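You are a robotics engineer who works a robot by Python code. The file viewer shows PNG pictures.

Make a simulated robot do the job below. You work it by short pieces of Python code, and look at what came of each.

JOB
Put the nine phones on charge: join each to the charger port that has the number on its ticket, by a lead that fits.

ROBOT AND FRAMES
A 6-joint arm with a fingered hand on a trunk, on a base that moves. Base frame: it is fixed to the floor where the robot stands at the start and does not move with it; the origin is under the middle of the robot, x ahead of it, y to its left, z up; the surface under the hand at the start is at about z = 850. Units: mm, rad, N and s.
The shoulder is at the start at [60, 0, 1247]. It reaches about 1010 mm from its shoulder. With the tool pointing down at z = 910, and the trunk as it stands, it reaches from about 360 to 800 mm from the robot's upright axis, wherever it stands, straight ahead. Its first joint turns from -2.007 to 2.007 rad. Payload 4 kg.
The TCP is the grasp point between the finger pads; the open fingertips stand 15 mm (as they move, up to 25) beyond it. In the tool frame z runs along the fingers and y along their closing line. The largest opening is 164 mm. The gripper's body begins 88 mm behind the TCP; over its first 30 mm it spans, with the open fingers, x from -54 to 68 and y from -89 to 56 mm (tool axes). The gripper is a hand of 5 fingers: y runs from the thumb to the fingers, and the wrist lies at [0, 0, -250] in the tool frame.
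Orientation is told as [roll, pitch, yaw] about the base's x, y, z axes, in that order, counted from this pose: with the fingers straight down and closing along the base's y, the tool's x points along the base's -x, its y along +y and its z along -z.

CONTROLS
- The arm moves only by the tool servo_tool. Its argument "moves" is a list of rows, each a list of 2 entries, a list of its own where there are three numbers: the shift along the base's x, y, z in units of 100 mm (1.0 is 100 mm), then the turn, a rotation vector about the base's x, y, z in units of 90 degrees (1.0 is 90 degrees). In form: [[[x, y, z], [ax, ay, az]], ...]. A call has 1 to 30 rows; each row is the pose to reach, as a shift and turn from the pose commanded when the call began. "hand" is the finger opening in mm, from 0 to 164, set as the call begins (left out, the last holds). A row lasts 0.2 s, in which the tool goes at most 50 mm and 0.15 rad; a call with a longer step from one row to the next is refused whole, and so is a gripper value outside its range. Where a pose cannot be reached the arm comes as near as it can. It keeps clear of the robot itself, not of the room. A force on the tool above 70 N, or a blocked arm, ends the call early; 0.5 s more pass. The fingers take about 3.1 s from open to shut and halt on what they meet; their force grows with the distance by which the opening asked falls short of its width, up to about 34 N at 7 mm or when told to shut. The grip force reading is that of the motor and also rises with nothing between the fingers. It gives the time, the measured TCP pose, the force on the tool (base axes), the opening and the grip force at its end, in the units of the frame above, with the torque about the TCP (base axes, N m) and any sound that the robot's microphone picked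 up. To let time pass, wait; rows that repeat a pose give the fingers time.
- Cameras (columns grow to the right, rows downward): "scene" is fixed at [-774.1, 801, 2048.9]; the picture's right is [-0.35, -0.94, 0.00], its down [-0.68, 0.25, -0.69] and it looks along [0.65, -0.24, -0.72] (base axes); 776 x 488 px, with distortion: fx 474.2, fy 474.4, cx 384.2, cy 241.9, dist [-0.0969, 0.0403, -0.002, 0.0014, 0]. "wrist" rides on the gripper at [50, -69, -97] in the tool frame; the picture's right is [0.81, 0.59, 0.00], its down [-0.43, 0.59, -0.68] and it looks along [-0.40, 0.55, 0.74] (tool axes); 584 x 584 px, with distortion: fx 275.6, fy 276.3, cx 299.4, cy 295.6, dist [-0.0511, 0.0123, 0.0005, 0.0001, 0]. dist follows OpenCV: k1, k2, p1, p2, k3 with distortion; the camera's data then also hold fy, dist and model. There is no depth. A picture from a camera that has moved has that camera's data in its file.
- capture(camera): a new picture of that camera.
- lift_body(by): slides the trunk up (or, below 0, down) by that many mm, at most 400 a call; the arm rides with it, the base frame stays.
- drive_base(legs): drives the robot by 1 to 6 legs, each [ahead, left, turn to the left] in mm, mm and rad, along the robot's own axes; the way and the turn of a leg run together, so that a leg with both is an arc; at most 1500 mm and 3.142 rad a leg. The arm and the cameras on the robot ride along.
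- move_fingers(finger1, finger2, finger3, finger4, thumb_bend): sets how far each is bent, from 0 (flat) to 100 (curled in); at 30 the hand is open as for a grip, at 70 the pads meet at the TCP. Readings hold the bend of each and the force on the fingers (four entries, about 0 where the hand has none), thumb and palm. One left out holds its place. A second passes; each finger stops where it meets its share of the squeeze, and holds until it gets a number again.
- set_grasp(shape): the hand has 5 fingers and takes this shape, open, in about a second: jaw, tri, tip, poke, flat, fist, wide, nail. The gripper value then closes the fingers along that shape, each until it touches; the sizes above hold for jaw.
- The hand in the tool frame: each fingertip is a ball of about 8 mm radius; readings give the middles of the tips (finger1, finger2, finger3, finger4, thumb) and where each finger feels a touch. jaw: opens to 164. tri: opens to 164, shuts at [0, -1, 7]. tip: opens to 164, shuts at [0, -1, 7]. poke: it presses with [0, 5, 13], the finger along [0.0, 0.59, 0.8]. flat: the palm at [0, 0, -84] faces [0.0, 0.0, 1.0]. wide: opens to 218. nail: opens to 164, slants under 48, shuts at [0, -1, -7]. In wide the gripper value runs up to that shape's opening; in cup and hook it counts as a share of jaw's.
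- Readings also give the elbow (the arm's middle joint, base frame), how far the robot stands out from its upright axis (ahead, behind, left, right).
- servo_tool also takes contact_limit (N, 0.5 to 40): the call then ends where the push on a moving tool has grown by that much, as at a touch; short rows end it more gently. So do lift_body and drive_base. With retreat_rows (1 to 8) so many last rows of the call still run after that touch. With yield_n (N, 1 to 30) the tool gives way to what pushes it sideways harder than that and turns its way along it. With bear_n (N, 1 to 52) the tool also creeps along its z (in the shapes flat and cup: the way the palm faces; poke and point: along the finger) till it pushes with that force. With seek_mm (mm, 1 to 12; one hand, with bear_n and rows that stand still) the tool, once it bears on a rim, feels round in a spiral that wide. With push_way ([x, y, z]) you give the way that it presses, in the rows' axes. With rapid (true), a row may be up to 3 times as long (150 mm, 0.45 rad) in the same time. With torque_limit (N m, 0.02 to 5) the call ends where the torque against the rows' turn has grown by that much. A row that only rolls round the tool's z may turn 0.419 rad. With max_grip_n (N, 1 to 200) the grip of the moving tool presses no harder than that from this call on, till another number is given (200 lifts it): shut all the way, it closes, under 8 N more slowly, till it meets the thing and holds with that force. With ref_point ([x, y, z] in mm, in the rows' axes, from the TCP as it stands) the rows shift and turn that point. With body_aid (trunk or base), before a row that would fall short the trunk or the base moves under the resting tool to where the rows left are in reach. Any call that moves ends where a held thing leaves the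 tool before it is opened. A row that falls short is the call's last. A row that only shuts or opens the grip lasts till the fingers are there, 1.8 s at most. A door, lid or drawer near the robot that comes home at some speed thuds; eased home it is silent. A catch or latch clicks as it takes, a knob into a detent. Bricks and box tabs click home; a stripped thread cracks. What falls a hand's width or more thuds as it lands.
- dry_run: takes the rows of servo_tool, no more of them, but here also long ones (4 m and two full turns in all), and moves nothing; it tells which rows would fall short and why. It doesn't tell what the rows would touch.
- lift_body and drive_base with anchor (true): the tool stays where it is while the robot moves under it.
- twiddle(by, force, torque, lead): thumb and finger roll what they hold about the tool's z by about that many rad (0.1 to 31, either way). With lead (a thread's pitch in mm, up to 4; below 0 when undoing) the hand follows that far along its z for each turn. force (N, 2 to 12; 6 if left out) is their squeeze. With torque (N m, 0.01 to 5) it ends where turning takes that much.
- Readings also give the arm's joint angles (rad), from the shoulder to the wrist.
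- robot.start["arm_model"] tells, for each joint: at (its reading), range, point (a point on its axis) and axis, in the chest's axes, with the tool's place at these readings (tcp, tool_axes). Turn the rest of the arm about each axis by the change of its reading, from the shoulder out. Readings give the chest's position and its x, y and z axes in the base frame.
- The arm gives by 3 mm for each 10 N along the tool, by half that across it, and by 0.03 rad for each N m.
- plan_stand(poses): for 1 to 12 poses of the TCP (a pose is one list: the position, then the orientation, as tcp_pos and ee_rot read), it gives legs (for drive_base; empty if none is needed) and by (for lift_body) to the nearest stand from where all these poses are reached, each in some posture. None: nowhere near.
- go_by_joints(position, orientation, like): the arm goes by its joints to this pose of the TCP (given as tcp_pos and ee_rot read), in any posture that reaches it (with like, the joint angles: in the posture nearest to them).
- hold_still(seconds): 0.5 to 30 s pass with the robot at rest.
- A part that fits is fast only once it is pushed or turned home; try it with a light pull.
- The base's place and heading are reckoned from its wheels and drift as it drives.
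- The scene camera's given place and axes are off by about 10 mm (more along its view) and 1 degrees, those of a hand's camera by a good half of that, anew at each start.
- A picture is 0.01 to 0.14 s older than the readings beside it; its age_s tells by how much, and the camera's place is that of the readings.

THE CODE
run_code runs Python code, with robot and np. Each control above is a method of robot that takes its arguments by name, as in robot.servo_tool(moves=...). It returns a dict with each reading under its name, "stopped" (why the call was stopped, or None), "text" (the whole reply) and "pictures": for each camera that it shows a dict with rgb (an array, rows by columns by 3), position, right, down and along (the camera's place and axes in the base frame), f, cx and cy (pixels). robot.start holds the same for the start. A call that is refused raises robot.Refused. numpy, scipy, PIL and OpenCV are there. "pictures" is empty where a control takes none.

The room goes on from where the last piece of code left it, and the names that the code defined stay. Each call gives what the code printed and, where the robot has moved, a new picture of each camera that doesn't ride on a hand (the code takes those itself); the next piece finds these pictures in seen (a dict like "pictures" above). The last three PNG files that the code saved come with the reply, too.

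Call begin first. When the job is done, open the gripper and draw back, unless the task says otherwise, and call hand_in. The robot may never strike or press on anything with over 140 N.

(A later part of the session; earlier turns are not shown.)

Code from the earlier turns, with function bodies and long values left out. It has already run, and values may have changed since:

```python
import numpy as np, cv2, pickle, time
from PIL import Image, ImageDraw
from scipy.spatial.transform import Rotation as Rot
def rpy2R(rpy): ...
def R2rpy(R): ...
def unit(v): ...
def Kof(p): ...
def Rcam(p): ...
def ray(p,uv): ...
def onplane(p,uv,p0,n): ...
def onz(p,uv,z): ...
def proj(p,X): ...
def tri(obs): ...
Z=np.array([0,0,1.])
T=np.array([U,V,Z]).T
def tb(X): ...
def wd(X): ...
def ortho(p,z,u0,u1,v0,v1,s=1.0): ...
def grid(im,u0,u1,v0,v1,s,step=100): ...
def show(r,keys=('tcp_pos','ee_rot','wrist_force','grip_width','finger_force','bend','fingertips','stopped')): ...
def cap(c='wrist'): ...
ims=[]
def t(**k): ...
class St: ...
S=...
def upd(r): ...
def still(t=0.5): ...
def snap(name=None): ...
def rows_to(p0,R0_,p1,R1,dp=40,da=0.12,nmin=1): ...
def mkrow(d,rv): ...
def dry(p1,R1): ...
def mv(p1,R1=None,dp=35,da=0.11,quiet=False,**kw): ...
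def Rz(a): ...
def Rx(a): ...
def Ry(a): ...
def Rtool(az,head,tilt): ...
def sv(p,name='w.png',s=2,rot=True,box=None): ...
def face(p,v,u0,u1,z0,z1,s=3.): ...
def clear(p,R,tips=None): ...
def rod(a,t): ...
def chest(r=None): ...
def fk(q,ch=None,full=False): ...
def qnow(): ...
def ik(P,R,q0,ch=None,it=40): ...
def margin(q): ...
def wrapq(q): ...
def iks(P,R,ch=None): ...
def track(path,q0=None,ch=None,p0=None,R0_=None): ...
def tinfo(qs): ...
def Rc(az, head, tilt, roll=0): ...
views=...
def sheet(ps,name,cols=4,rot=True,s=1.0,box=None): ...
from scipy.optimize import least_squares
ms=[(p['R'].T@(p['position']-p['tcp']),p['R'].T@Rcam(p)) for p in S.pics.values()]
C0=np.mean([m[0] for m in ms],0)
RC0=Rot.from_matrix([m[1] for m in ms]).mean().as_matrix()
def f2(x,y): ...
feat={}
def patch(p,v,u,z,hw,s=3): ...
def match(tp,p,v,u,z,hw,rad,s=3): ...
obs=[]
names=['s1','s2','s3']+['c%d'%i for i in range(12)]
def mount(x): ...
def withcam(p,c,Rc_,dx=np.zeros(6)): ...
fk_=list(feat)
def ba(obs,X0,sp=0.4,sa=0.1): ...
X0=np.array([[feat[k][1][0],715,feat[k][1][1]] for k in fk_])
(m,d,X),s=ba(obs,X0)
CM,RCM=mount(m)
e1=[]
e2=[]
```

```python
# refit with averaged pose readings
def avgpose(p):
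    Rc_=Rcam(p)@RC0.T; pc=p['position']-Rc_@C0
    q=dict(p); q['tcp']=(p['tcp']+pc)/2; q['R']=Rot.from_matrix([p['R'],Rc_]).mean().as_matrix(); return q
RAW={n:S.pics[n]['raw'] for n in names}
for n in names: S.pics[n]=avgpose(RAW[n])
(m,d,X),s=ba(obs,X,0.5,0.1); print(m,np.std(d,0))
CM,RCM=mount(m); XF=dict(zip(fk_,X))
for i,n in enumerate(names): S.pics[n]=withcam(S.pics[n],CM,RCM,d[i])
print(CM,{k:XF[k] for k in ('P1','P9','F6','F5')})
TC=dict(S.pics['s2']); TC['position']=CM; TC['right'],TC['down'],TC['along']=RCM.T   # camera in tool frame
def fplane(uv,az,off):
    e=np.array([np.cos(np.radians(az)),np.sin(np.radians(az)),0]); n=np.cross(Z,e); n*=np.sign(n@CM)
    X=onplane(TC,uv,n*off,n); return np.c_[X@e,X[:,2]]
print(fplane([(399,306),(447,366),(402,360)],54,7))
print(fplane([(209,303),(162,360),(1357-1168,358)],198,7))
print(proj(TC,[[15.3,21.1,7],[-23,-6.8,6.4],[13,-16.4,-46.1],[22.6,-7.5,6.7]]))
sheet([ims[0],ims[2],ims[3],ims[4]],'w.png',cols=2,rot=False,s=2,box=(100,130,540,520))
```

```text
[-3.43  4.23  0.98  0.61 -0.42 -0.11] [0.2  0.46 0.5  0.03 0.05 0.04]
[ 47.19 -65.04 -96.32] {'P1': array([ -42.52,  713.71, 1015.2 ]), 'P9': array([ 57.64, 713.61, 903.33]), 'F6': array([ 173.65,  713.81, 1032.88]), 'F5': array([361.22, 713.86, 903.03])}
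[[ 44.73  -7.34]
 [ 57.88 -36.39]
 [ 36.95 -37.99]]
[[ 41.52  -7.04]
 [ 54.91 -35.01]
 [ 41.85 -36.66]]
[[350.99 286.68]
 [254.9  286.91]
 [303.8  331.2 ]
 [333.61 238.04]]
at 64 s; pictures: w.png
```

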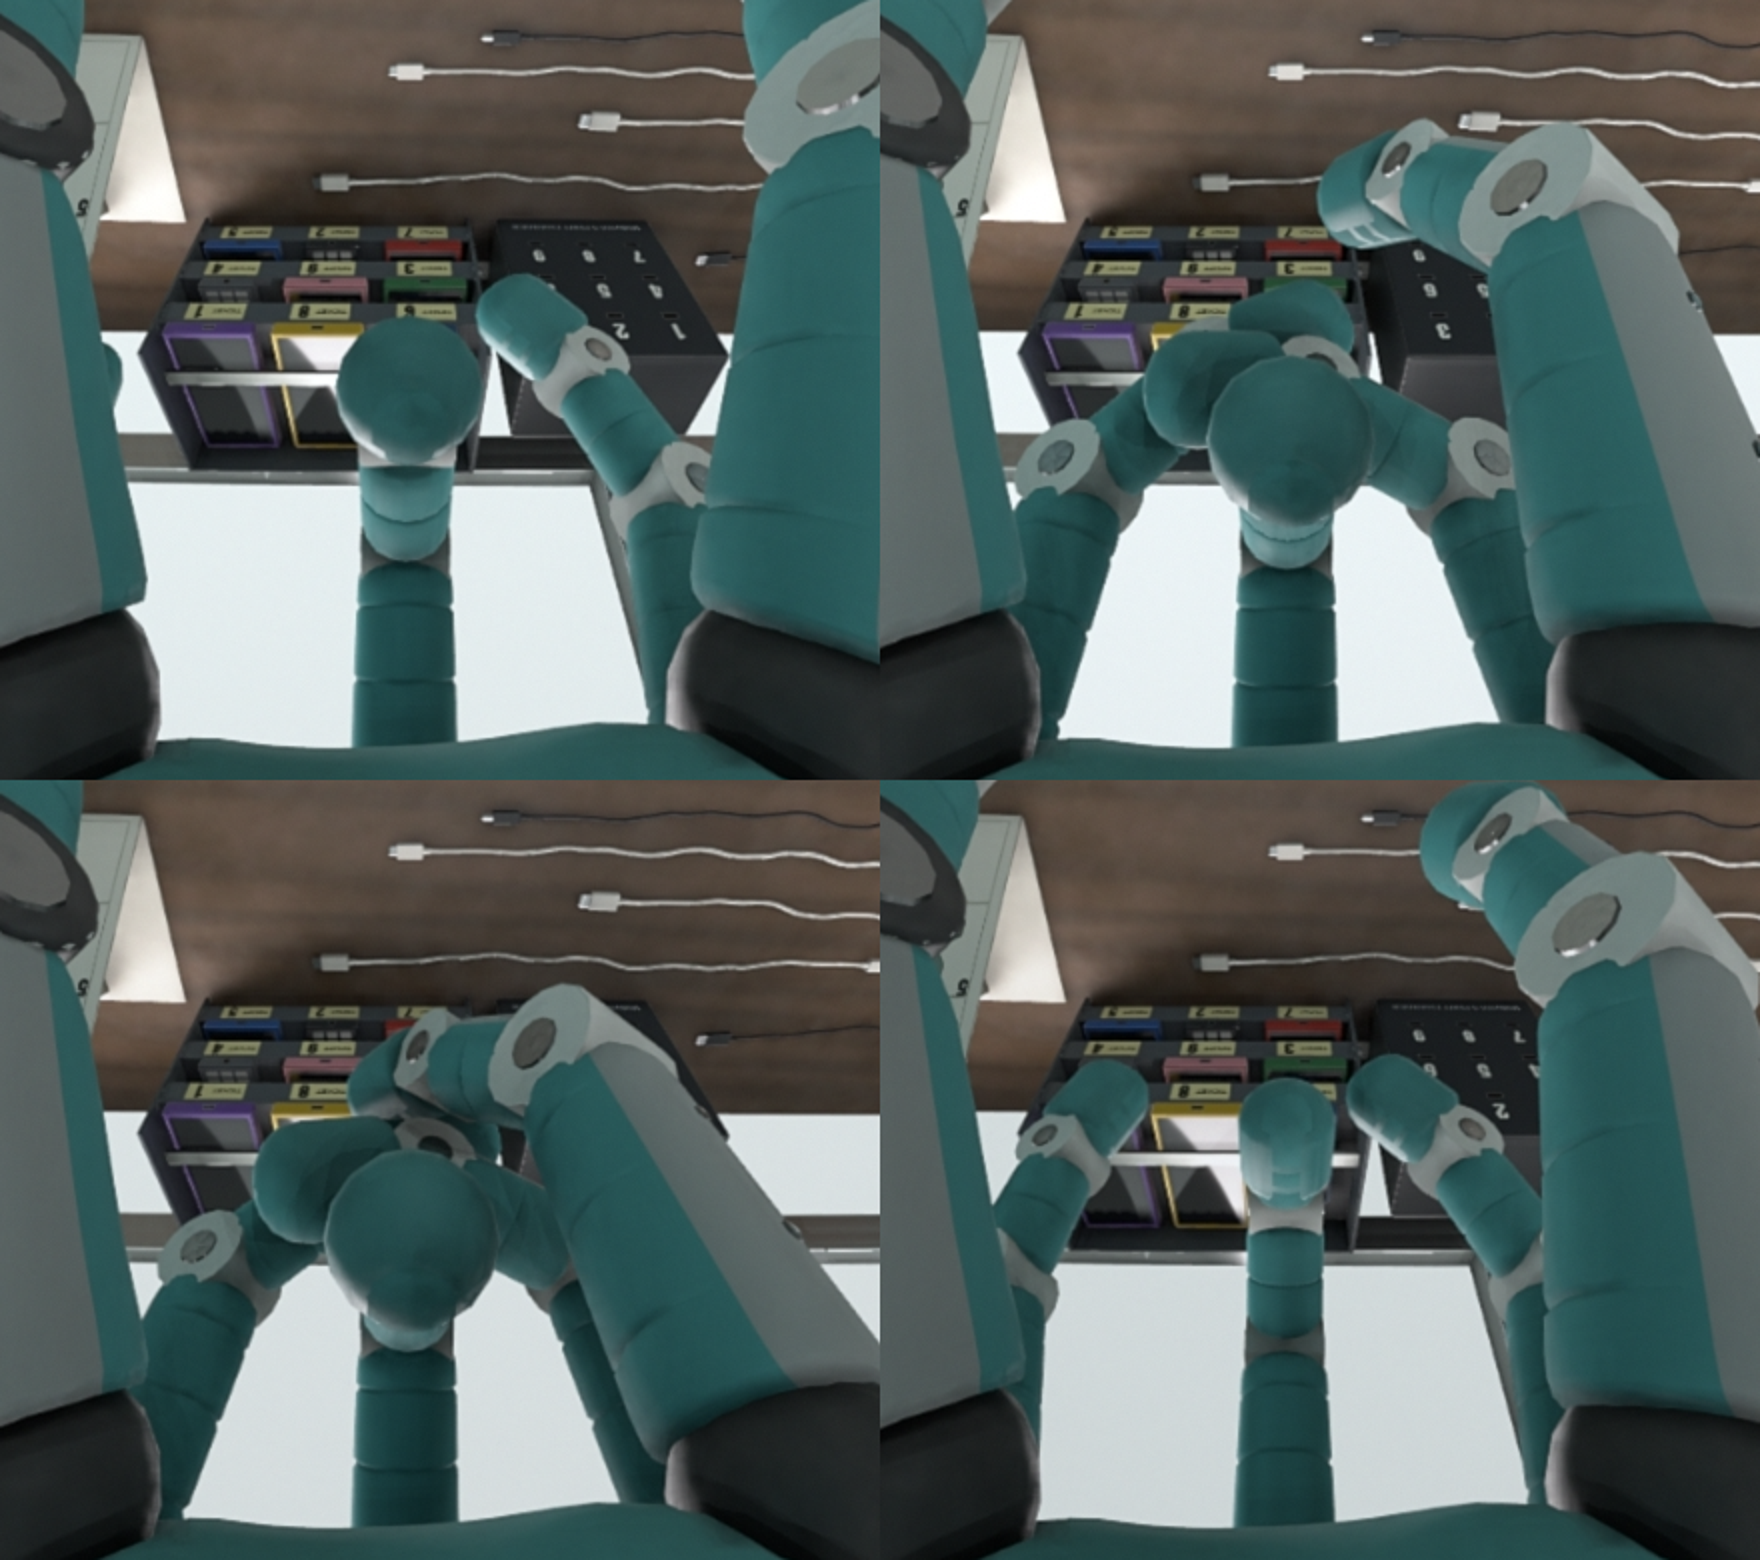

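```python
FN=['finger1','finger2','finger3','finger4','thumb_bend']; FAZ=[-18,54,126,198,270]
def fing(d,wait=0):
    r=upd(robot.move_fingers(**{FN[i]:float(b) for i,b in d.items()}))
    if wait: r=still(wait)
    return r
def openall(): 
    fing({i:45 for i in range(5)},1.5)
def curl(order,pair,b=50):
    fing({i:b for i in pair})
    for i in order: fing({i:100},1.0)
def gframe(az,a):
    e=np.array([np.cos(np.radians(az)),np.sin(np.radians(az)),0]); a=np.radians(a)
    f=np.cos(a)*e+np.sin(a)*Z; up=np.sin(a)*e-np.cos(a)*Z
    return np.array([f,np.cross(up,f),up]).T
def boxedges(x0,x1,w,h):
    P=np.array([[x,y,z] for x in(x0,x1) for y in(-w/2,w/2) for z in(-h/2,h/2)])
    return [(P[i],P[j]) for i in range(8) for j in range(i) if bin(i^j).count('1')==1]
def draw(im,cam,o,G,edges,s=1,col=(255,0,0),off=(0,0)):
    for a,b in edges:
        uv=((proj(cam,[o+G@a,o+G@b])-off+0.5)*s-0.5)*16
        cv2.line(im,tuple(uv[0].astype(int)),tuple(uv[1].astype(int)),col,1,cv2.LINE_AA,4)
    return im
opts=[((1,3),[2,0,4],[(126,35),(306,45)]),((0,3),[2,1,4],[(270,40),(90,40)]),((0,2),[1,3,4],[(234,42),(54,40)])]
outs=[]
for pair,order,gs in opts:
    openall(); curl(order,pair); r=fing({i:66 for i in pair},0.5); print(r['bend'],r['fingertips'])
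    im=cap()['rgb']; tp=np.array(r['fingertips']); c=tp[list(pair)].mean(0)
    for az,a in gs:
        G=gframe(az,a); o=c+G@[16,0,-4]
        outs.append(draw(im.copy(),TC,o,G,boxedges(-28,0,16,8)+boxedges(0,12,12,4.5)))
sheet(outs,'w.png',cols=3,rot=False,s=1.4,box=(80,80,520,520))
```

```text
[91.0, 66.0, 100.0, 66.0, 83.0] [[-13.9, 10.1, -30.6], [9.6, 13.3, 6.5], [15.3, -17.9, -56.2], [-15.7, -4.9, 6.8], [-0.2, 12.2, -12.9]]
[66.0, 92.0, 100.0, 66.0, 82.0] [[16.2, -4.8, 7.2], [-11.3, -10.6, -33.4], [14.0, -17.5, -55.9], [-15.6, -5.2, 7.1], [0.7, 10.6, -11.7]]
[66.0, 100.0, 66.0, 91.0, 82.0] [[14.2, -5.2, 5.5], [-15.3, -16.6, -55.6], [-9.4, 12.9, 7.8], [13.5, 8.7, -30.8], [0.4, 11.2, -12.3]]
at 100 s; pictures: scene, w.png
```

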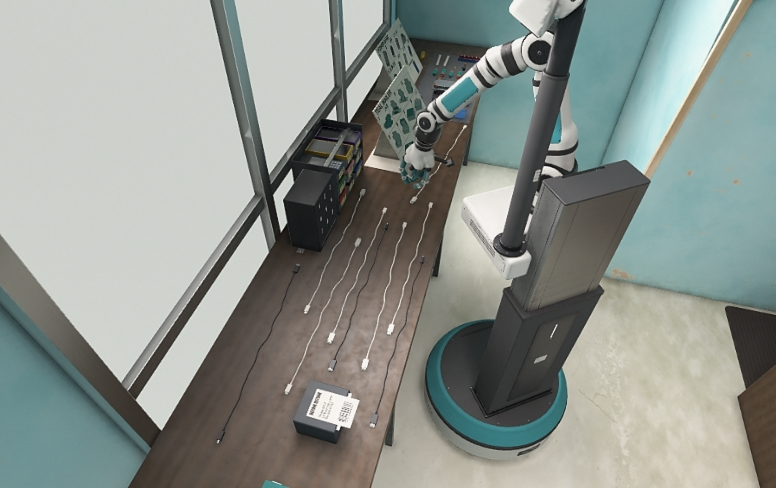

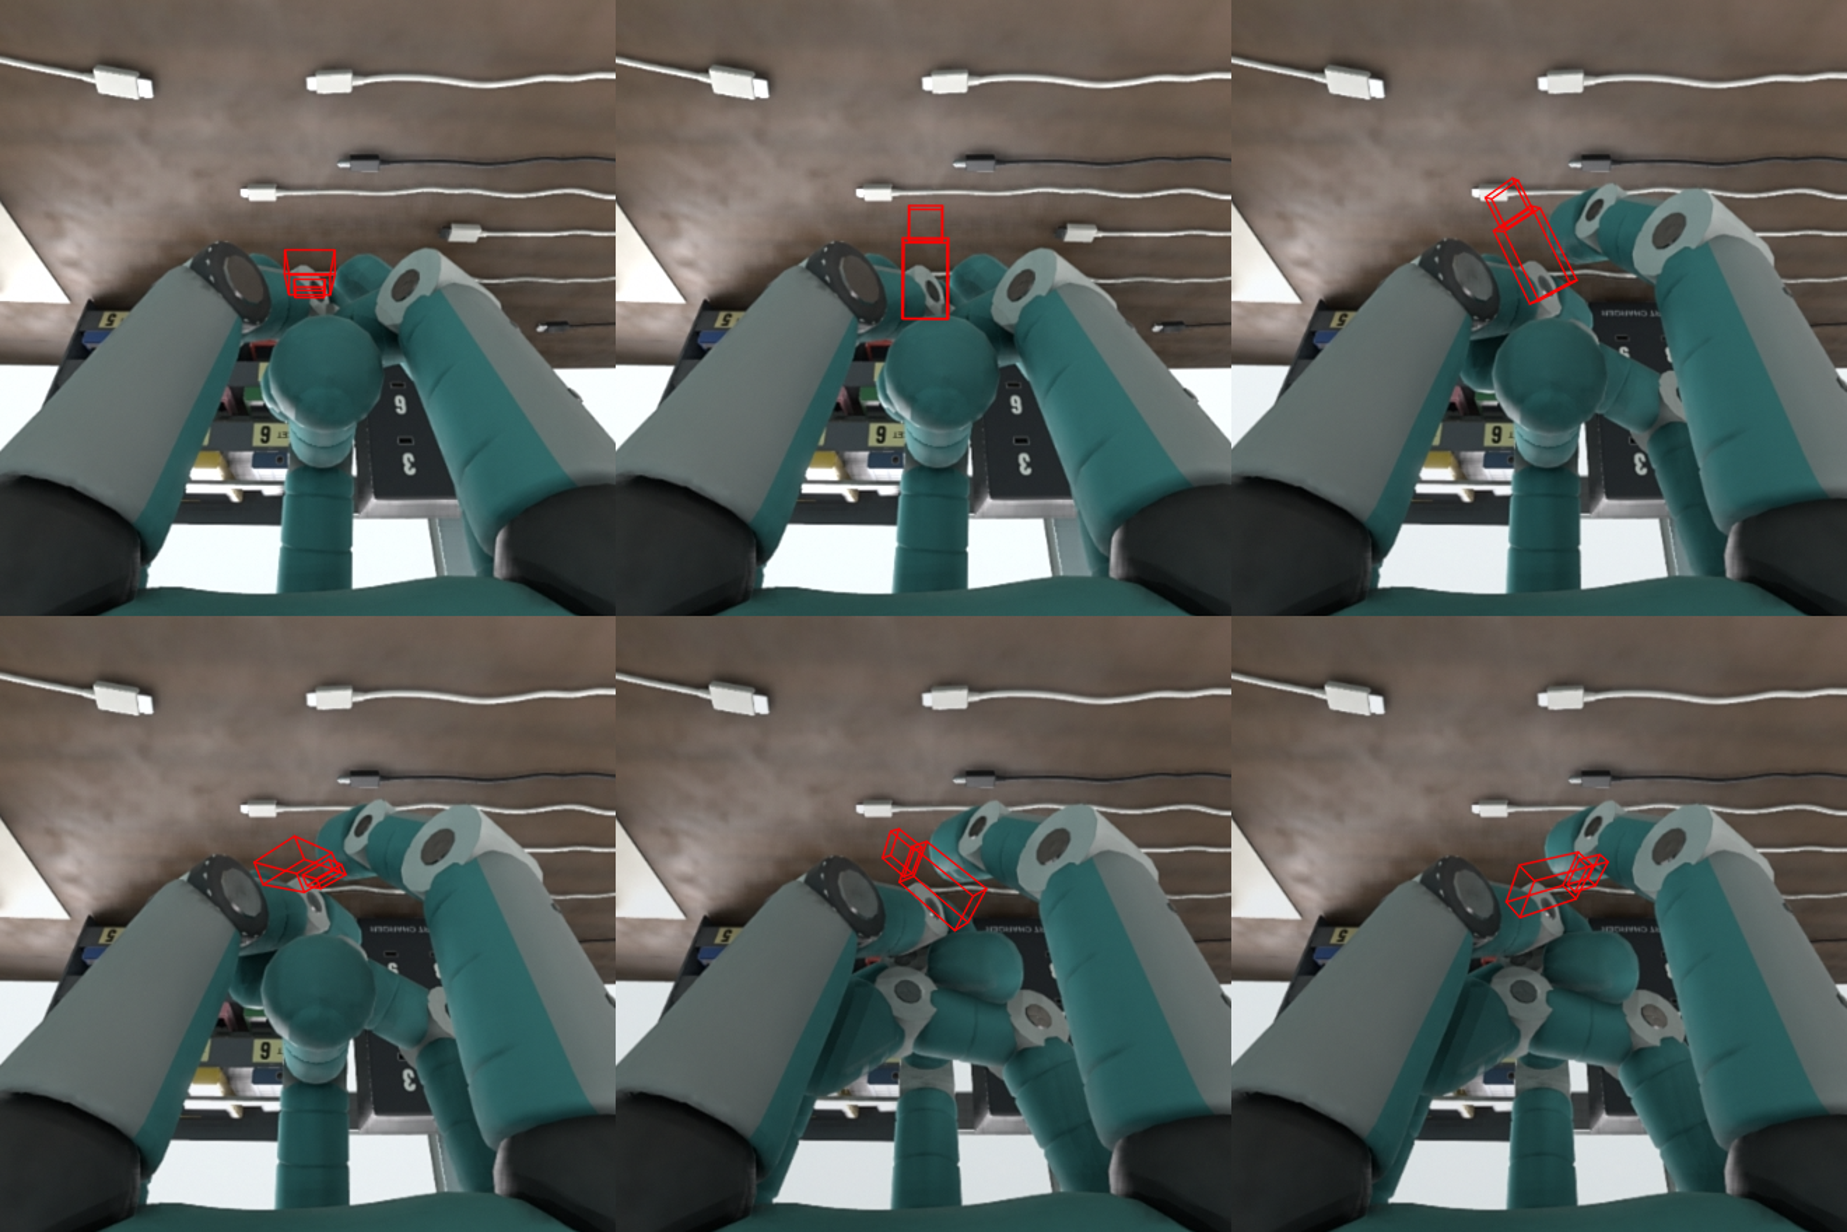

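```python
TILT=40
GF=gframe(270,TILT); PC=np.array([0,-4.8,7.])
def Wf(head,pitch=0,roll=0): return T@Rz(head)@Ry(-pitch)@Rx(roll)
def gp(P,head,pitch=0,roll=0):
    R=Wf(head,pitch,roll)@GF.T; return wd(P)-R@PC,R
def chz(dz,du=0,dv=0):
    c,C=chest(); return c+wd([du,dv,dz]),C
tests=[((-10,602,858),0),((180,555,858),0),((270,395,858),0),((-180,765,858),0),((-20,365,858),0),((-400,555,858),180),((-590,610,858),180),((-320,668,858),180),((280,463,858),180),((-42,695,904),90),((58,695,1015),90),((173,695,904),90),((360,695,904),90),((360,695,1033),90)]
for dz in (0,200,-150):
  print('dz',dz)
  for P,h in tests:
    print(P,h,[(q.round(2),round(margin(q),2)) for q in iks(*gp(P,h),chz(dz))])
```

```text
dz 0
(-10, 602, 858) 0 [(array([-1.32,  1.16,  1.35, -0.74,  1.08, -0.68]), 0.34), (array([-1.32,  1.16,  1.35,  2.4 , -1.08,  2.46]), 0.34)]
(180, 555, 858) 0 [(array([-1.01,  1.  ,  1.71, -1.06,  0.83, -0.6 ]), 0.59), (array([-1.01,  1.01,  1.71,  2.08, -0.83,  2.54]), 0.46)]
(270, 395, 858) 0 [(array([-0.8 ,  0.85,  2.21, -1.61,  0.69, -0.13]), 0.36), (array([-0.8 ,  0.85,  2.21,  1.53, -0.69,  3.01]), -0.01)]
(-180, 765, 858) 0 []
(-20, 365, 858) 0 [(array([-1.57,  0.88,  2.09, -0.8 ,  0.81, -0.2 ]), 0.39), (array([-1.57,  0.88,  2.09,  2.34, -0.81,  2.94]), 0.06)]
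(-400, 555, 858) 180 [(array([-1.44,  1.12,  1.44,  1.28,  0.63,  0.97]), 0.52), (array([-1.44,  1.12,  1.44, -1.86, -0.63, -2.17]), 0.52)]
(-590, 610, 858) 180 []
(-320, 668, 858) 180 [(array([-1.25,  1.29,  1.07,  0.98,  0.83,  1.17]), 0.59), (array([-1.25,  1.29,  1.07, -2.16, -0.83, -1.98]), 0.59)]
(280, 463, 858) 180 [(array([-0.19,  1.11,  1.46,  0.54,  1.16,  0.45]), 0.26), (array([-0.19,  1.11,  1.45, -2.6 , -1.16, -2.69]), 0.26)]
(-42, 695, 904) 90 [(array([-1.12,  0.86,  1.84, -2.7 ,  0.28, -0.28]), 0.16), (array([-1.12,  0.86,  1.84,  0.44, -0.28,  2.86]), 0.14)]
(58, 695, 1015) 90 [(array([-0.92,  0.59,  1.94,  3.  ,  0.09,  0.12]), -0.14), (array([-0.92,  0.59,  1.94, -0.14, -0.09, -3.02]), -0.01)]
(173, 695, 904) 90 [(array([-0.69,  0.87,  1.82,  2.53,  0.28,  0.4 ]), 0.33), (array([-0.69,  0.87,  1.82, -0.61, -0.28, -2.74]), 0.26)]
(360, 695, 904) 90 [(array([-0.38,  1.  ,  1.53,  1.58,  0.35,  1.11]), 1.03), (array([-0.38,  1.  ,  1.53, -1.56, -0.35, -2.03]), 0.97)]
(360, 695, 1033) 90 [(array([-0.38,  0.74,  1.61,  1.12,  0.39,  1.6 ]), 0.96), (array([-0.38,  0.74,  1.61, -2.02, -0.39, -1.54]), 0.84)]
dz 200
(-10, 602, 858) 0 [(array([-1.32,  1.72,  0.8 , -0.75,  1.07, -0.67]), 0.35), (array([-1.32,  1.72,  0.8 ,  2.39, -1.07,  2.47]), 0.35)]
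(180, 555, 858) 0 [(array([-1.01,  1.53,  1.28, -1.14,  0.78, -0.48]), 0.63), (array([-1.01,  1.53,  1.28,  2.  , -0.78,  2.67]), 0.34)]
(270, 395, 858) 0 [(array([-0.8 ,  1.43,  1.78, -1.8 ,  0.71,  0.11]), 0.7), (array([-0.8 ,  1.43,  1.78,  1.34, -0.71, -3.03]), -0.03)]
(-180, 765, 858) 0 []
(-20, 365, 858) 0 [(array([-1.57,  1.44,  1.67, -0.92,  0.72, -0.04]), 0.39), (array([-1.57,  1.44,  1.67,  2.22, -0.72,  3.1 ]), -0.1)]
(-400, 555, 858) 180 [(array([-1.44,  1.66,  0.94,  1.34,  0.62,  0.9 ]), 0.52), (array([-1.44,  1.66,  0.94, -1.81, -0.62, -2.24]), 0.52)]
(-590, 610, 858) 180 []
(-320, 668, 858) 180 []
(280, 463, 858) 180 [(array([-0.19,  1.65,  0.96,  0.55,  1.12,  0.42]), 0.3), (array([-0.19,  1.65,  0.96, -2.59, -1.12, -2.72]), 0.27)]
(-42, 695, 904) 90 [(array([-1.12,  1.38,  1.49, -2.86,  0.43, -0.12]), 0.0), (array([-1.12,  1.38,  1.49,  0.28, -0.43,  3.03]), -0.02)]
(58, 695, 1015) 90 [(array([-0.92,  1.07,  1.75,  3.11,  0.38,  0.02]), -0.25), (array([-0.92,  1.08,  1.75, -0.03, -0.38, -3.12]), -0.12)]
(173, 695, 904) 90 [(array([-0.69,  1.39,  1.47,  2.75,  0.42,  0.17]), 0.12), (array([-0.69,  1.39,  1.47, -0.4 , -0.42, -2.97]), 0.03)]
(360, 695, 904) 90 [(array([-0.38,  1.5 ,  1.15,  1.88,  0.37,  0.78]), 0.98), (array([-0.38,  1.5 ,  1.15, -1.26, -0.37, -2.36]), 0.65)]
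(360, 695, 1033) 90 [(array([-0.38,  1.16,  1.44,  1.76,  0.36,  0.91]), 1.06), (array([-0.38,  1.16,  1.44, -1.38, -0.36, -2.23]), 0.77)]
dz -150
(-10, 602, 858) 0 [(array([-1.32,  0.85,  1.48, -0.69,  1.21, -0.81]), 0.2), (array([-1.32,  0.85,  1.48,  2.45, -1.21,  2.34]), 0.2)]
(180, 555, 858) 0 [(array([-1.01,  0.66,  1.84, -0.91,  0.95, -0.83]), 0.47), (array([-1.01,  0.66,  1.84,  2.23, -0.95,  2.31]), 0.47)]
(270, 395, 858) 0 [(array([-0.8 ,  0.39,  2.35, -1.25,  0.74, -0.61]), 0.22), (array([-0.8 ,  0.39,  2.35,  1.89, -0.73,  2.53]), 0.22)]
(-180, 765, 858) 0 []
(-20, 365, 858) 0 [(array([-1.57,  0.46,  2.22, -0.66,  1.03, -0.44]), 0.35), (array([-1.57,  0.46,  2.22,  2.48, -1.03,  2.7 ]), 0.3)]
(-400, 555, 858) 180 [(array([-1.44,  0.8 ,  1.57,  1.06,  0.71,  1.24]), 0.52), (array([-1.44,  0.8 ,  1.57, -2.08, -0.71, -1.9 ]), 0.52)]
(-590, 610, 858) 180 [(array([-1.63,  1.29,  0.64,  0.71,  0.86,  1.88]), 0.33), (array([-1.63,  1.29,  0.64, -2.43, -0.86, -1.27]), 0.33)]
(-320, 668, 858) 180 [(array([-1.25,  0.98,  1.22,  0.89,  0.91,  1.32]), 0.5), (array([-1.25,  0.98,  1.22, -2.26, -0.91, -1.82]), 0.5)]
(280, 463, 858) 180 [(array([-0.19,  0.79,  1.58,  0.51,  1.32,  0.55]), 0.1), (array([-0.19,  0.79,  1.58, -2.64, -1.32, -2.59]), 0.1)]
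(-42, 695, 904) 90 [(array([-1.12,  0.52,  1.92,  1.62, -0.12,  1.66]), 0.64), (array([-1.12,  0.52,  1.92, -1.52,  0.12, -1.48]), 0.64)]
(58, 695, 1015) 90 [(array([-0.92,  0.31,  1.91,  0.06,  0.23,  3.07]), -0.07), (array([-0.92,  0.31,  1.91, -3.08, -0.23, -0.07]), -0.22)]
(173, 695, 904) 90 [(array([-0.69,  0.54,  1.9 ,  1.42,  0.16,  1.53]), 0.67), (array([-0.69,  0.54,  1.89, -1.72, -0.16, -1.61]), 0.67)]
(360, 695, 904) 90 [(array([-0.38,  0.7 ,  1.61,  1.05,  0.41,  1.68]), 0.95), (array([-0.38,  0.7 ,  1.61, -2.09, -0.41, -1.46]), 0.77)]
(360, 695, 1033) 90 [(array([-0.38,  0.52,  1.55,  0.69,  0.57,  2.08]), 0.83), (array([-0.38,  0.52,  1.55, -2.45, -0.57, -1.06]), 0.41)]
at 100 s; pictures: none, as the robot has not moved
```

```python
PAIR=(4,1); ORDER=[0,2,3]
openall(); curl(ORDER,PAIR); r=fing({i:66 for i in PAIR},0.5); print(r['bend'],r['fingertips'])
im=cap()['rgb']; tp=np.array(r['fingertips']); c=tp[list(PAIR)].mean(0); print(c)
GF=gframe(342,TILT); PC=np.array([4.8*np.cos(np.radians(342)),4.8*np.sin(np.radians(342)),7.])
o=PC+GF@[16,0,-4]
sheet([draw(im.copy(),TC,o,GF,boxedges(-28,0,16,8)+boxedges(0,12,12,4.5))],'w.png',cols=1,rot=False,s=2)
for dz in (0,100,-100):
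  print('dz',dz)
  for P,h in tests:
    print(P,h,[(list(q.round(2)),round(margin(q),2)) for q in iks(*gp(P,h),chz(dz))].__repr__().replace('np.float64',''))
```

```text
[100.0, 66.0, 91.0, 80.0, 68.0] [[-22.5, 7.9, -54.5], [10.4, 12.5, 6.2], [7.7, -13.5, -30.6], [2.5, -3.1, -13.2], [0.8, -13.8, 5.2]]
[ 5.6  -0.65  5.7 ]
dz 0
(-10, 602, 858) 0 [([(-1.32), (1.16), (1.35), (-0.74), (1.08), (-1.94)], 0.34), ([(-1.32), (1.16), (1.35), (2.4), (-1.08), (1.21)], 0.34)]
(180, 555, 858) 0 [([(-1.01), (1.0), (1.71), (-1.06), (0.83), (-1.85)], 0.59), ([(-1.01), (1.01), (1.71), (2.08), (-0.82), (1.29)], 0.59)]
(270, 395, 858) 0 [([(-0.8), (0.85), (2.21), (1.53), (-0.69), (1.75)], 0.36), ([(-0.8), (0.85), (2.21), (-1.61), (0.69), (-1.39)], 0.36)]
(-180, 765, 858) 0 []
(-20, 365, 858) 0 [([(-1.57), (0.88), (2.09), (-0.8), (0.81), (-1.46)], 0.39), ([(-1.57), (0.88), (2.09), (2.34), (-0.81), (1.69)], 0.39)]
(-400, 555, 858) 180 [([(-1.44), (1.12), (1.44), (1.28), (0.63), (-0.29)], 0.52), ([(-1.44), (1.12), (1.44), (-1.86), (-0.63), (2.85)], 0.15)]
(-590, 610, 858) 180 []
(-320, 668, 858) 180 [([(-1.25), (1.29), (1.07), (0.98), (0.83), (-0.09)], 0.59), ([(-1.25), (1.29), (1.07), (-2.16), (-0.83), (3.05)], -0.05)]
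(280, 463, 858) 180 [([(-0.19), (1.11), (1.45), (0.54), (1.16), (-0.81)], 0.26), ([(-0.19), (1.11), (1.45), (-2.6), (-1.16), (2.33)], 0.26)]
(-42, 695, 904) 90 [([(-1.12), (0.86), (1.84), (-2.7), (0.28), (-1.54)], 0.16), ([(-1.12), (0.86), (1.84), (0.44), (-0.28), (1.6)], 0.72)]
(58, 695, 1015) 90 [([(-0.92), (0.59), (1.94), (3.0), (0.09), (-1.13)], -0.14), ([(-0.92), (0.59), (1.94), (-0.14), (-0.09), (2.01)], 0.62)]
(173, 695, 904) 90 [([(-0.69), (0.87), (1.82), (2.53), (0.28), (-0.86)], 0.33), ([(-0.69), (0.87), (1.82), (-0.61), (-0.28), (2.29)], 0.72)]
(360, 695, 904) 90 [([(-0.38), (1.0), (1.53), (1.58), (0.35), (-0.15)], 1.03), ([(-0.38), (1.0), (1.53), (-1.56), (-0.35), (2.99)], 0.01)]
(360, 695, 1033) 90 [([(-0.38), (0.74), (1.61), (1.12), (0.39), (0.34)], 0.96), ([(-0.38), (0.74), (1.61), (-2.02), (-0.39), (-2.8)], 0.2)]
dz 100
(-10, 602, 858) 0 [([(-1.32), (1.41), (1.15), (-0.76), (1.04), (-1.9)], 0.37), ([(-1.32), (1.41), (1.15), (2.38), (-1.04), (1.25)], 0.37)]
(180, 555, 858) 0 [([(-1.01), (1.26), (1.54), (-1.13), (0.79), (-1.75)], 0.63), ([(-1.01), (1.26), (1.54), (2.01), (-0.79), (1.39)], 0.63)]
(270, 395, 858) 0 [([(-0.8), (1.15), (2.03), (1.39), (-0.7), (1.93)], 0.54), ([(-0.8), (1.15), (2.03), (-1.75), (0.7), (-1.21)], 0.54)]
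(-180, 765, 858) 0 []
(-20, 365, 858) 0 [([(-1.57), (1.16), (1.91), (-0.88), (0.74), (-1.34)], 0.39), ([(-1.57), (1.16), (1.91), (2.26), (-0.74), (1.8)], 0.39)]
(-400, 555, 858) 180 [([(-1.44), (1.36), (1.25), (1.36), (0.62), (-0.39)], 0.52), ([(-1.44), (1.36), (1.25), (-1.78), (-0.62), (2.76)], 0.25)]
(-590, 610, 858) 180 []
(-320, 668, 858) 180 [([(-1.25), (1.56), (0.81), (1.0), (0.82), (-0.11)], 0.59), ([(-1.25), (1.56), (0.81), (-2.15), (-0.82), (3.03)], -0.03)]
(280, 463, 858) 180 [([(-0.19), (1.36), (1.27), (0.55), (1.1), (-0.84)], 0.31), ([(-0.19), (1.36), (1.27), (-2.59), (-1.1), (2.3)], 0.27)]
(-42, 695, 904) 90 [([(-1.12), (1.11), (1.7), (-2.83), (0.38), (-1.41)], 0.04), ([(-1.12), (1.11), (1.7), (0.32), (-0.38), (1.73)], 0.83)]
(58, 695, 1015) 90 [([(-0.92), (0.82), (1.88), (3.09), (0.26), (-1.22)], -0.23), ([(-0.92), (0.82), (1.88), (-0.05), (-0.26), (1.92)], 0.68)]
(173, 695, 904) 90 [([(-0.69), (1.12), (1.68), (2.69), (0.38), (-1.03)], 0.17), ([(-0.69), (1.12), (1.68), (-0.45), (-0.37), (2.11)], 0.89)]
(360, 695, 904) 90 [([(-0.38), (1.23), (1.39), (1.82), (0.36), (-0.4)], 1.05), ([(-0.38), (1.23), (1.39), (-1.33), (-0.36), (2.74)], 0.26)]
(360, 695, 1033) 90 [([(-0.38), (0.93), (1.56), (1.49), (0.35), (-0.05)], 1.01), ([(-0.38), (0.93), (1.56), (-1.66), (-0.35), (3.09)], -0.09)]
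dz -100
(-10, 602, 858) 0 [([(-1.32), (0.94), (1.45), (-0.71), (1.16), (-2.01)], 0.26), ([(-1.32), (0.94), (1.45), (2.43), (-1.16), (1.13)], 0.26)]
(180, 555, 858) 0 [([(-1.01), (0.77), (1.81), (-0.96), (0.9), (-2.0)], 0.52), ([(-1.01), (0.77), (1.81), (2.18), (-0.9), (1.14)], 0.52)]
(270, 395, 858) 0 [([(-0.8), (0.54), (2.32), (1.76), (-0.7), (1.45)], 0.24), ([(-0.8), (0.54), (2.32), (-1.38), (0.7), (-1.69)], 0.24)]
(-180, 765, 858) 0 []
(-20, 365, 858) 0 [([(-1.57), (0.6), (2.19), (-0.7), (0.94), (-1.61)], 0.37), ([(-1.57), (0.6), (2.19), (2.44), (-0.94), (1.53)], 0.37)]
(-400, 555, 858) 180 [([(-1.44), (0.9), (1.54), (1.14), (0.67), (-0.12)], 0.52), ([(-1.44), (0.9), (1.54), (-2.0), (-0.67), (3.03)], -0.02)]
(-590, 610, 858) 180 [([(-1.63), (1.39), (0.57), (0.74), (0.84), (0.59)], 0.33), ([(-1.63), (1.39), (0.57), (-2.41), (-0.84), (-2.55)], 0.33)]
(-320, 668, 858) 180 [([(-1.25), (1.07), (1.19), (0.92), (0.88), (0.0)], 0.54), ([(-1.25), (1.07), (1.19), (-2.22), (-0.88), (-3.14)], -0.14)]
(280, 463, 858) 180 [([(-0.19), (0.89), (1.56), (0.52), (1.25), (-0.75)], 0.16), ([(-0.19), (0.89), (1.56), (-2.62), (-1.25), (2.4)], 0.16)]
(-42, 695, 904) 90 [([(-1.12), (0.63), (1.91), (0.91), (-0.15), (1.12)], 0.65), ([(-1.12), (0.63), (1.91), (-2.23), (0.15), (-2.02)], 0.63)]
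(58, 695, 1015) 90 [([(-0.92), (0.39), (1.94), (0.11), (0.12), (1.76)], 0.63), ([(-0.92), (0.39), (1.94), (-3.03), (-0.12), (-1.38)], -0.17)]
(173, 695, 904) 90 [([(-0.69), (0.64), (1.89), (1.99), (0.17), (-0.3)], 0.68), ([(-0.69), (0.64), (1.89), (-1.16), (-0.17), (2.84)], 0.16)]
(360, 695, 904) 90 [([(-0.38), (0.79), (1.6), (1.23), (0.37), (0.23)], 0.96), ([(-0.38), (0.79), (1.6), (-1.91), (-0.37), (-2.91)], 0.09)]
(360, 695, 1033) 90 [([(-0.38), (0.58), (1.59), (0.81), (0.5), (0.69)], 0.89), ([(-0.38), (0.58), (1.59), (-2.33), (-0.5), (-2.45)], 0.53)]
at 113 s; pictures: scene, w.png
```

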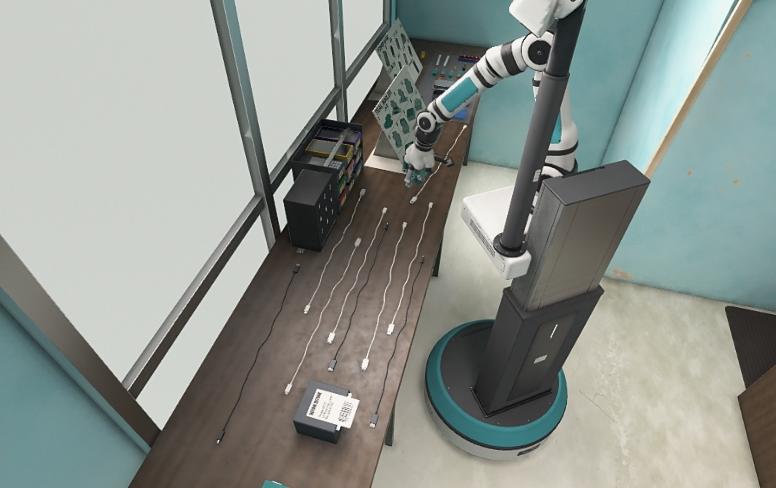

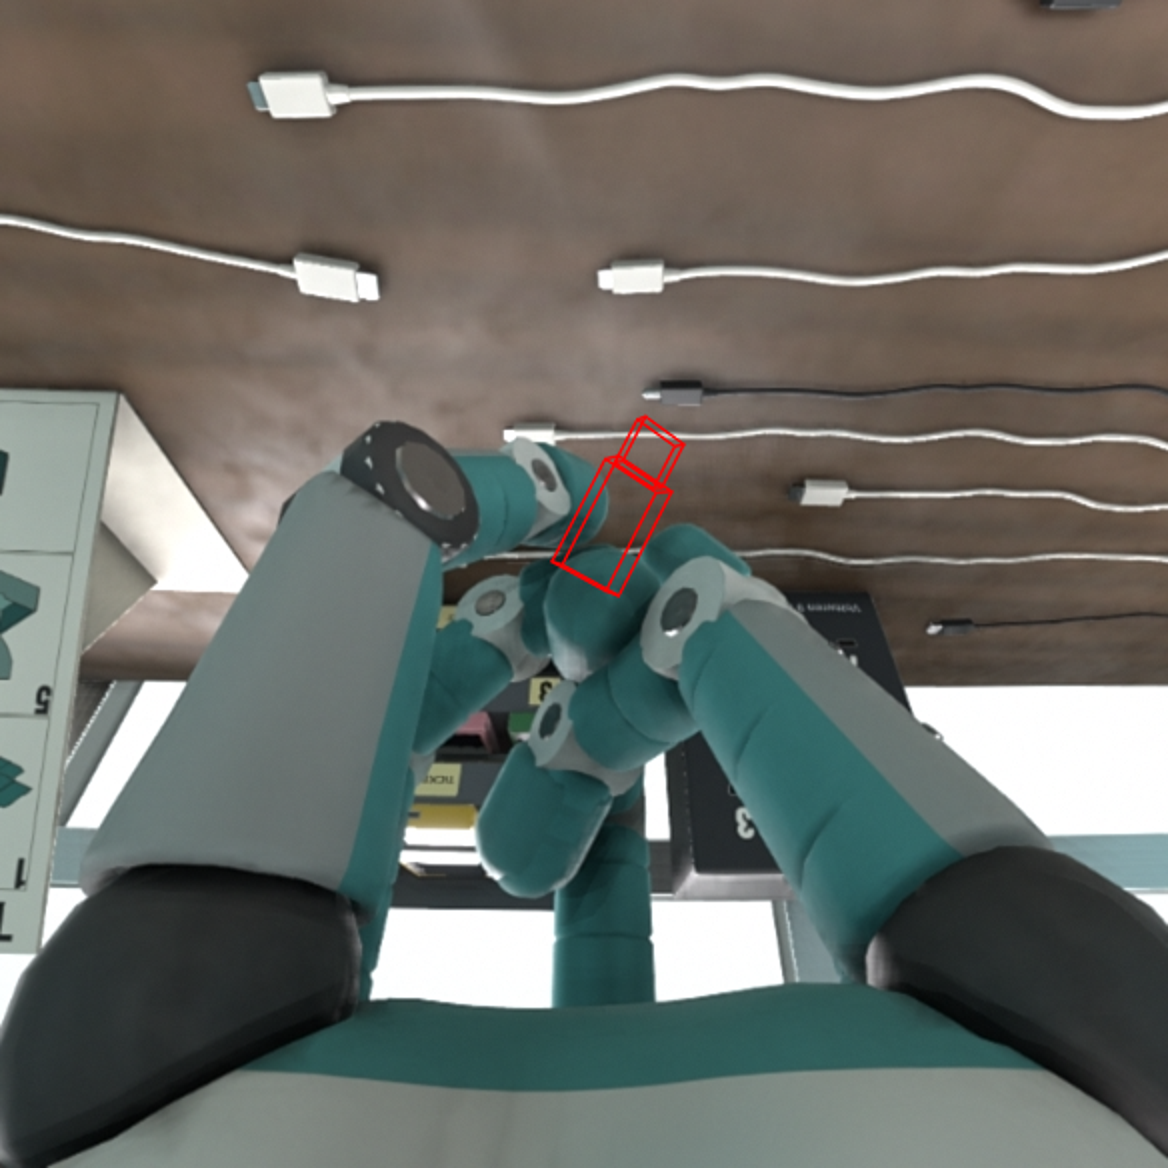

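```python
upd(robot.lift_body(by=100)); print(tb(S.p))
mv(wd([60,480,1200]),S.R)
P,R=gp((30,540,1180),45); qs=iks(P,R); print(qs)
q=[q for q in qs if q[4]<0][0]
def gbj(P,R,q):
    like=[q[0],q[1],0,q[2],q[3],q[4],q[5]]
    r=upd(robot.go_by_joints(position=list(map(float,P)),orientation=list(map(float,R2rpy(R))),like=list(map(float,like))))
    print(r['stopped'],tb(S.p),qnow()); return r
r=gbj(P,R,q); print(r['text'])
```

```text
[ 147.91  450.31 1149.4 ]
at [  60.28  479.71 1199.6 ] err [-0.28  0.29  0.4 ] [-0.1   0.14  0.06] q [-0.91  0.11  0.    2.21  0.01  0.64 -0.67] F [-0.71  0.97 -0.3 ]
[array([-1.29,  0.28,  2.22, -1.18,  0.68, -2.29]), array([-1.29,  0.28,  2.22,  1.96, -0.68,  0.85])]
None [  24.88  533.35 1183.3 ] [-1.28  0.27  2.23  1.95 -0.67  0.86]
time: 119.4
tcp_pos: [333.7, 416.8, 1183.3]
ee_rot: [-0.259, 0.655, 2.896]
wrist_force: [0.0, 0.3, -0.5]
ft_torque: [0.02, 0.0, 0.01]
grip_width: 52.4
finger_force: 0.1
shape: fingers
bend: [100.0, 66.0, 91.0, 80.0, 68.0]
finger forces: [0.1, 0.0, 0.0, 0.1, 0.1, 0.0]
fingertips: [[-22.5, 7.9, -54.5], [10.4, 12.5, 6.2], [7.7, -13.5, -30.6], [2.6, -2.0, -13.7], [0.8, -13.8, 5.2]]
joint angles: [-1.285, 0.272, 0.0, 2.229, 1.953, -0.674, 0.857]
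elbow: [97.7, 127.2, 1674.3]
trunk travel left (down, up): [-875.0, 115.0]
robot x, y, heading: [0.2, -3.9, -0.004]
stands out: [356.0, 308.0, 489.0, 308.0]
chest position: [0.8, 3.4, 1346.6]
chest axes: [[1.0, 0.0, -0.0002], [0.0, 1.0, -0.0023], [0.0002, 0.0023, 1.0]]
at 119 s; pictures: scene
```

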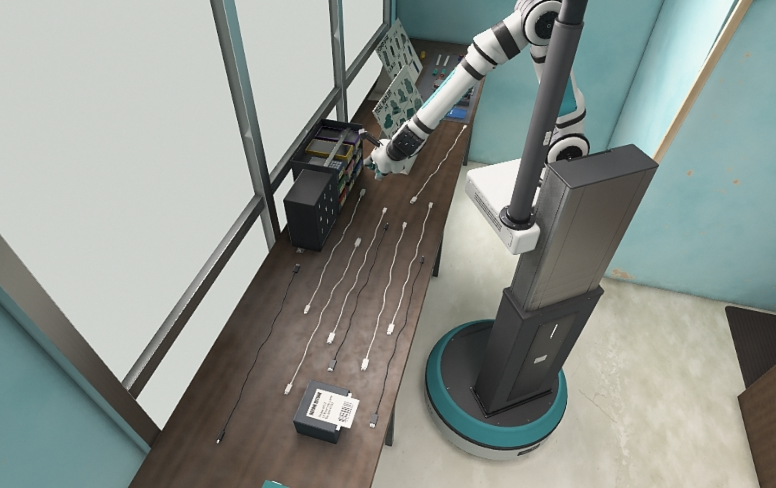

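```python
def snap(name=None):
    p=robot.capture(camera='wrist')['pictures']['wrist']
    p['tcp']=S.p.copy(); p['R']=S.R.copy(); p['tips']=np.array(S.r['fingertips']); p['q']=S.r['joint angles']; p['base']=S.r['robot x, y, heading']
    p=withcam(avgpose(p),CM,RCM)
    if name: S.pics[name]=p
    S.last=p
    return p
def pinch(): return tb(S.p+S.R@PC)
def go(P,head,pitch=0,roll=0,chk=True,**kw):
    p,R=gp(P,head,pitch,roll)
    if chk:
        ti=tinfo(track([(p,R)]))
        if ti=='no ik' or ti['margin']<0.03 or ti['step']>0.45: raise RuntimeError('path %s'%ti)
    kw.setdefault('quiet',True)
    return mv(p,R,**kw)
fing({4:58,1:58})
go((-5,580,1000),0); go((-10,602,900),0); still(); a=snap('g0'); print(pinch())
go((-10,560,890),20); still(); b=snap('g1'); print(pinch())
go((-10,602,875),0); still(); c=snap('g2'); print(pinch())
sheet([a,b,c],'w.png',cols=3,rot=False,s=1.1)
Image.fromarray(np.hstack([ortho(p,858,-40,30,577,627,9) for p in (a,b,c)])).save('w2.png')
```

```text
[-11.05 602.16 901.17]
[ -8.22 559.26 887.95]
[ -9.69 601.22 876.9 ]
at 128 s; pictures: scene, w.png, w2.png
```

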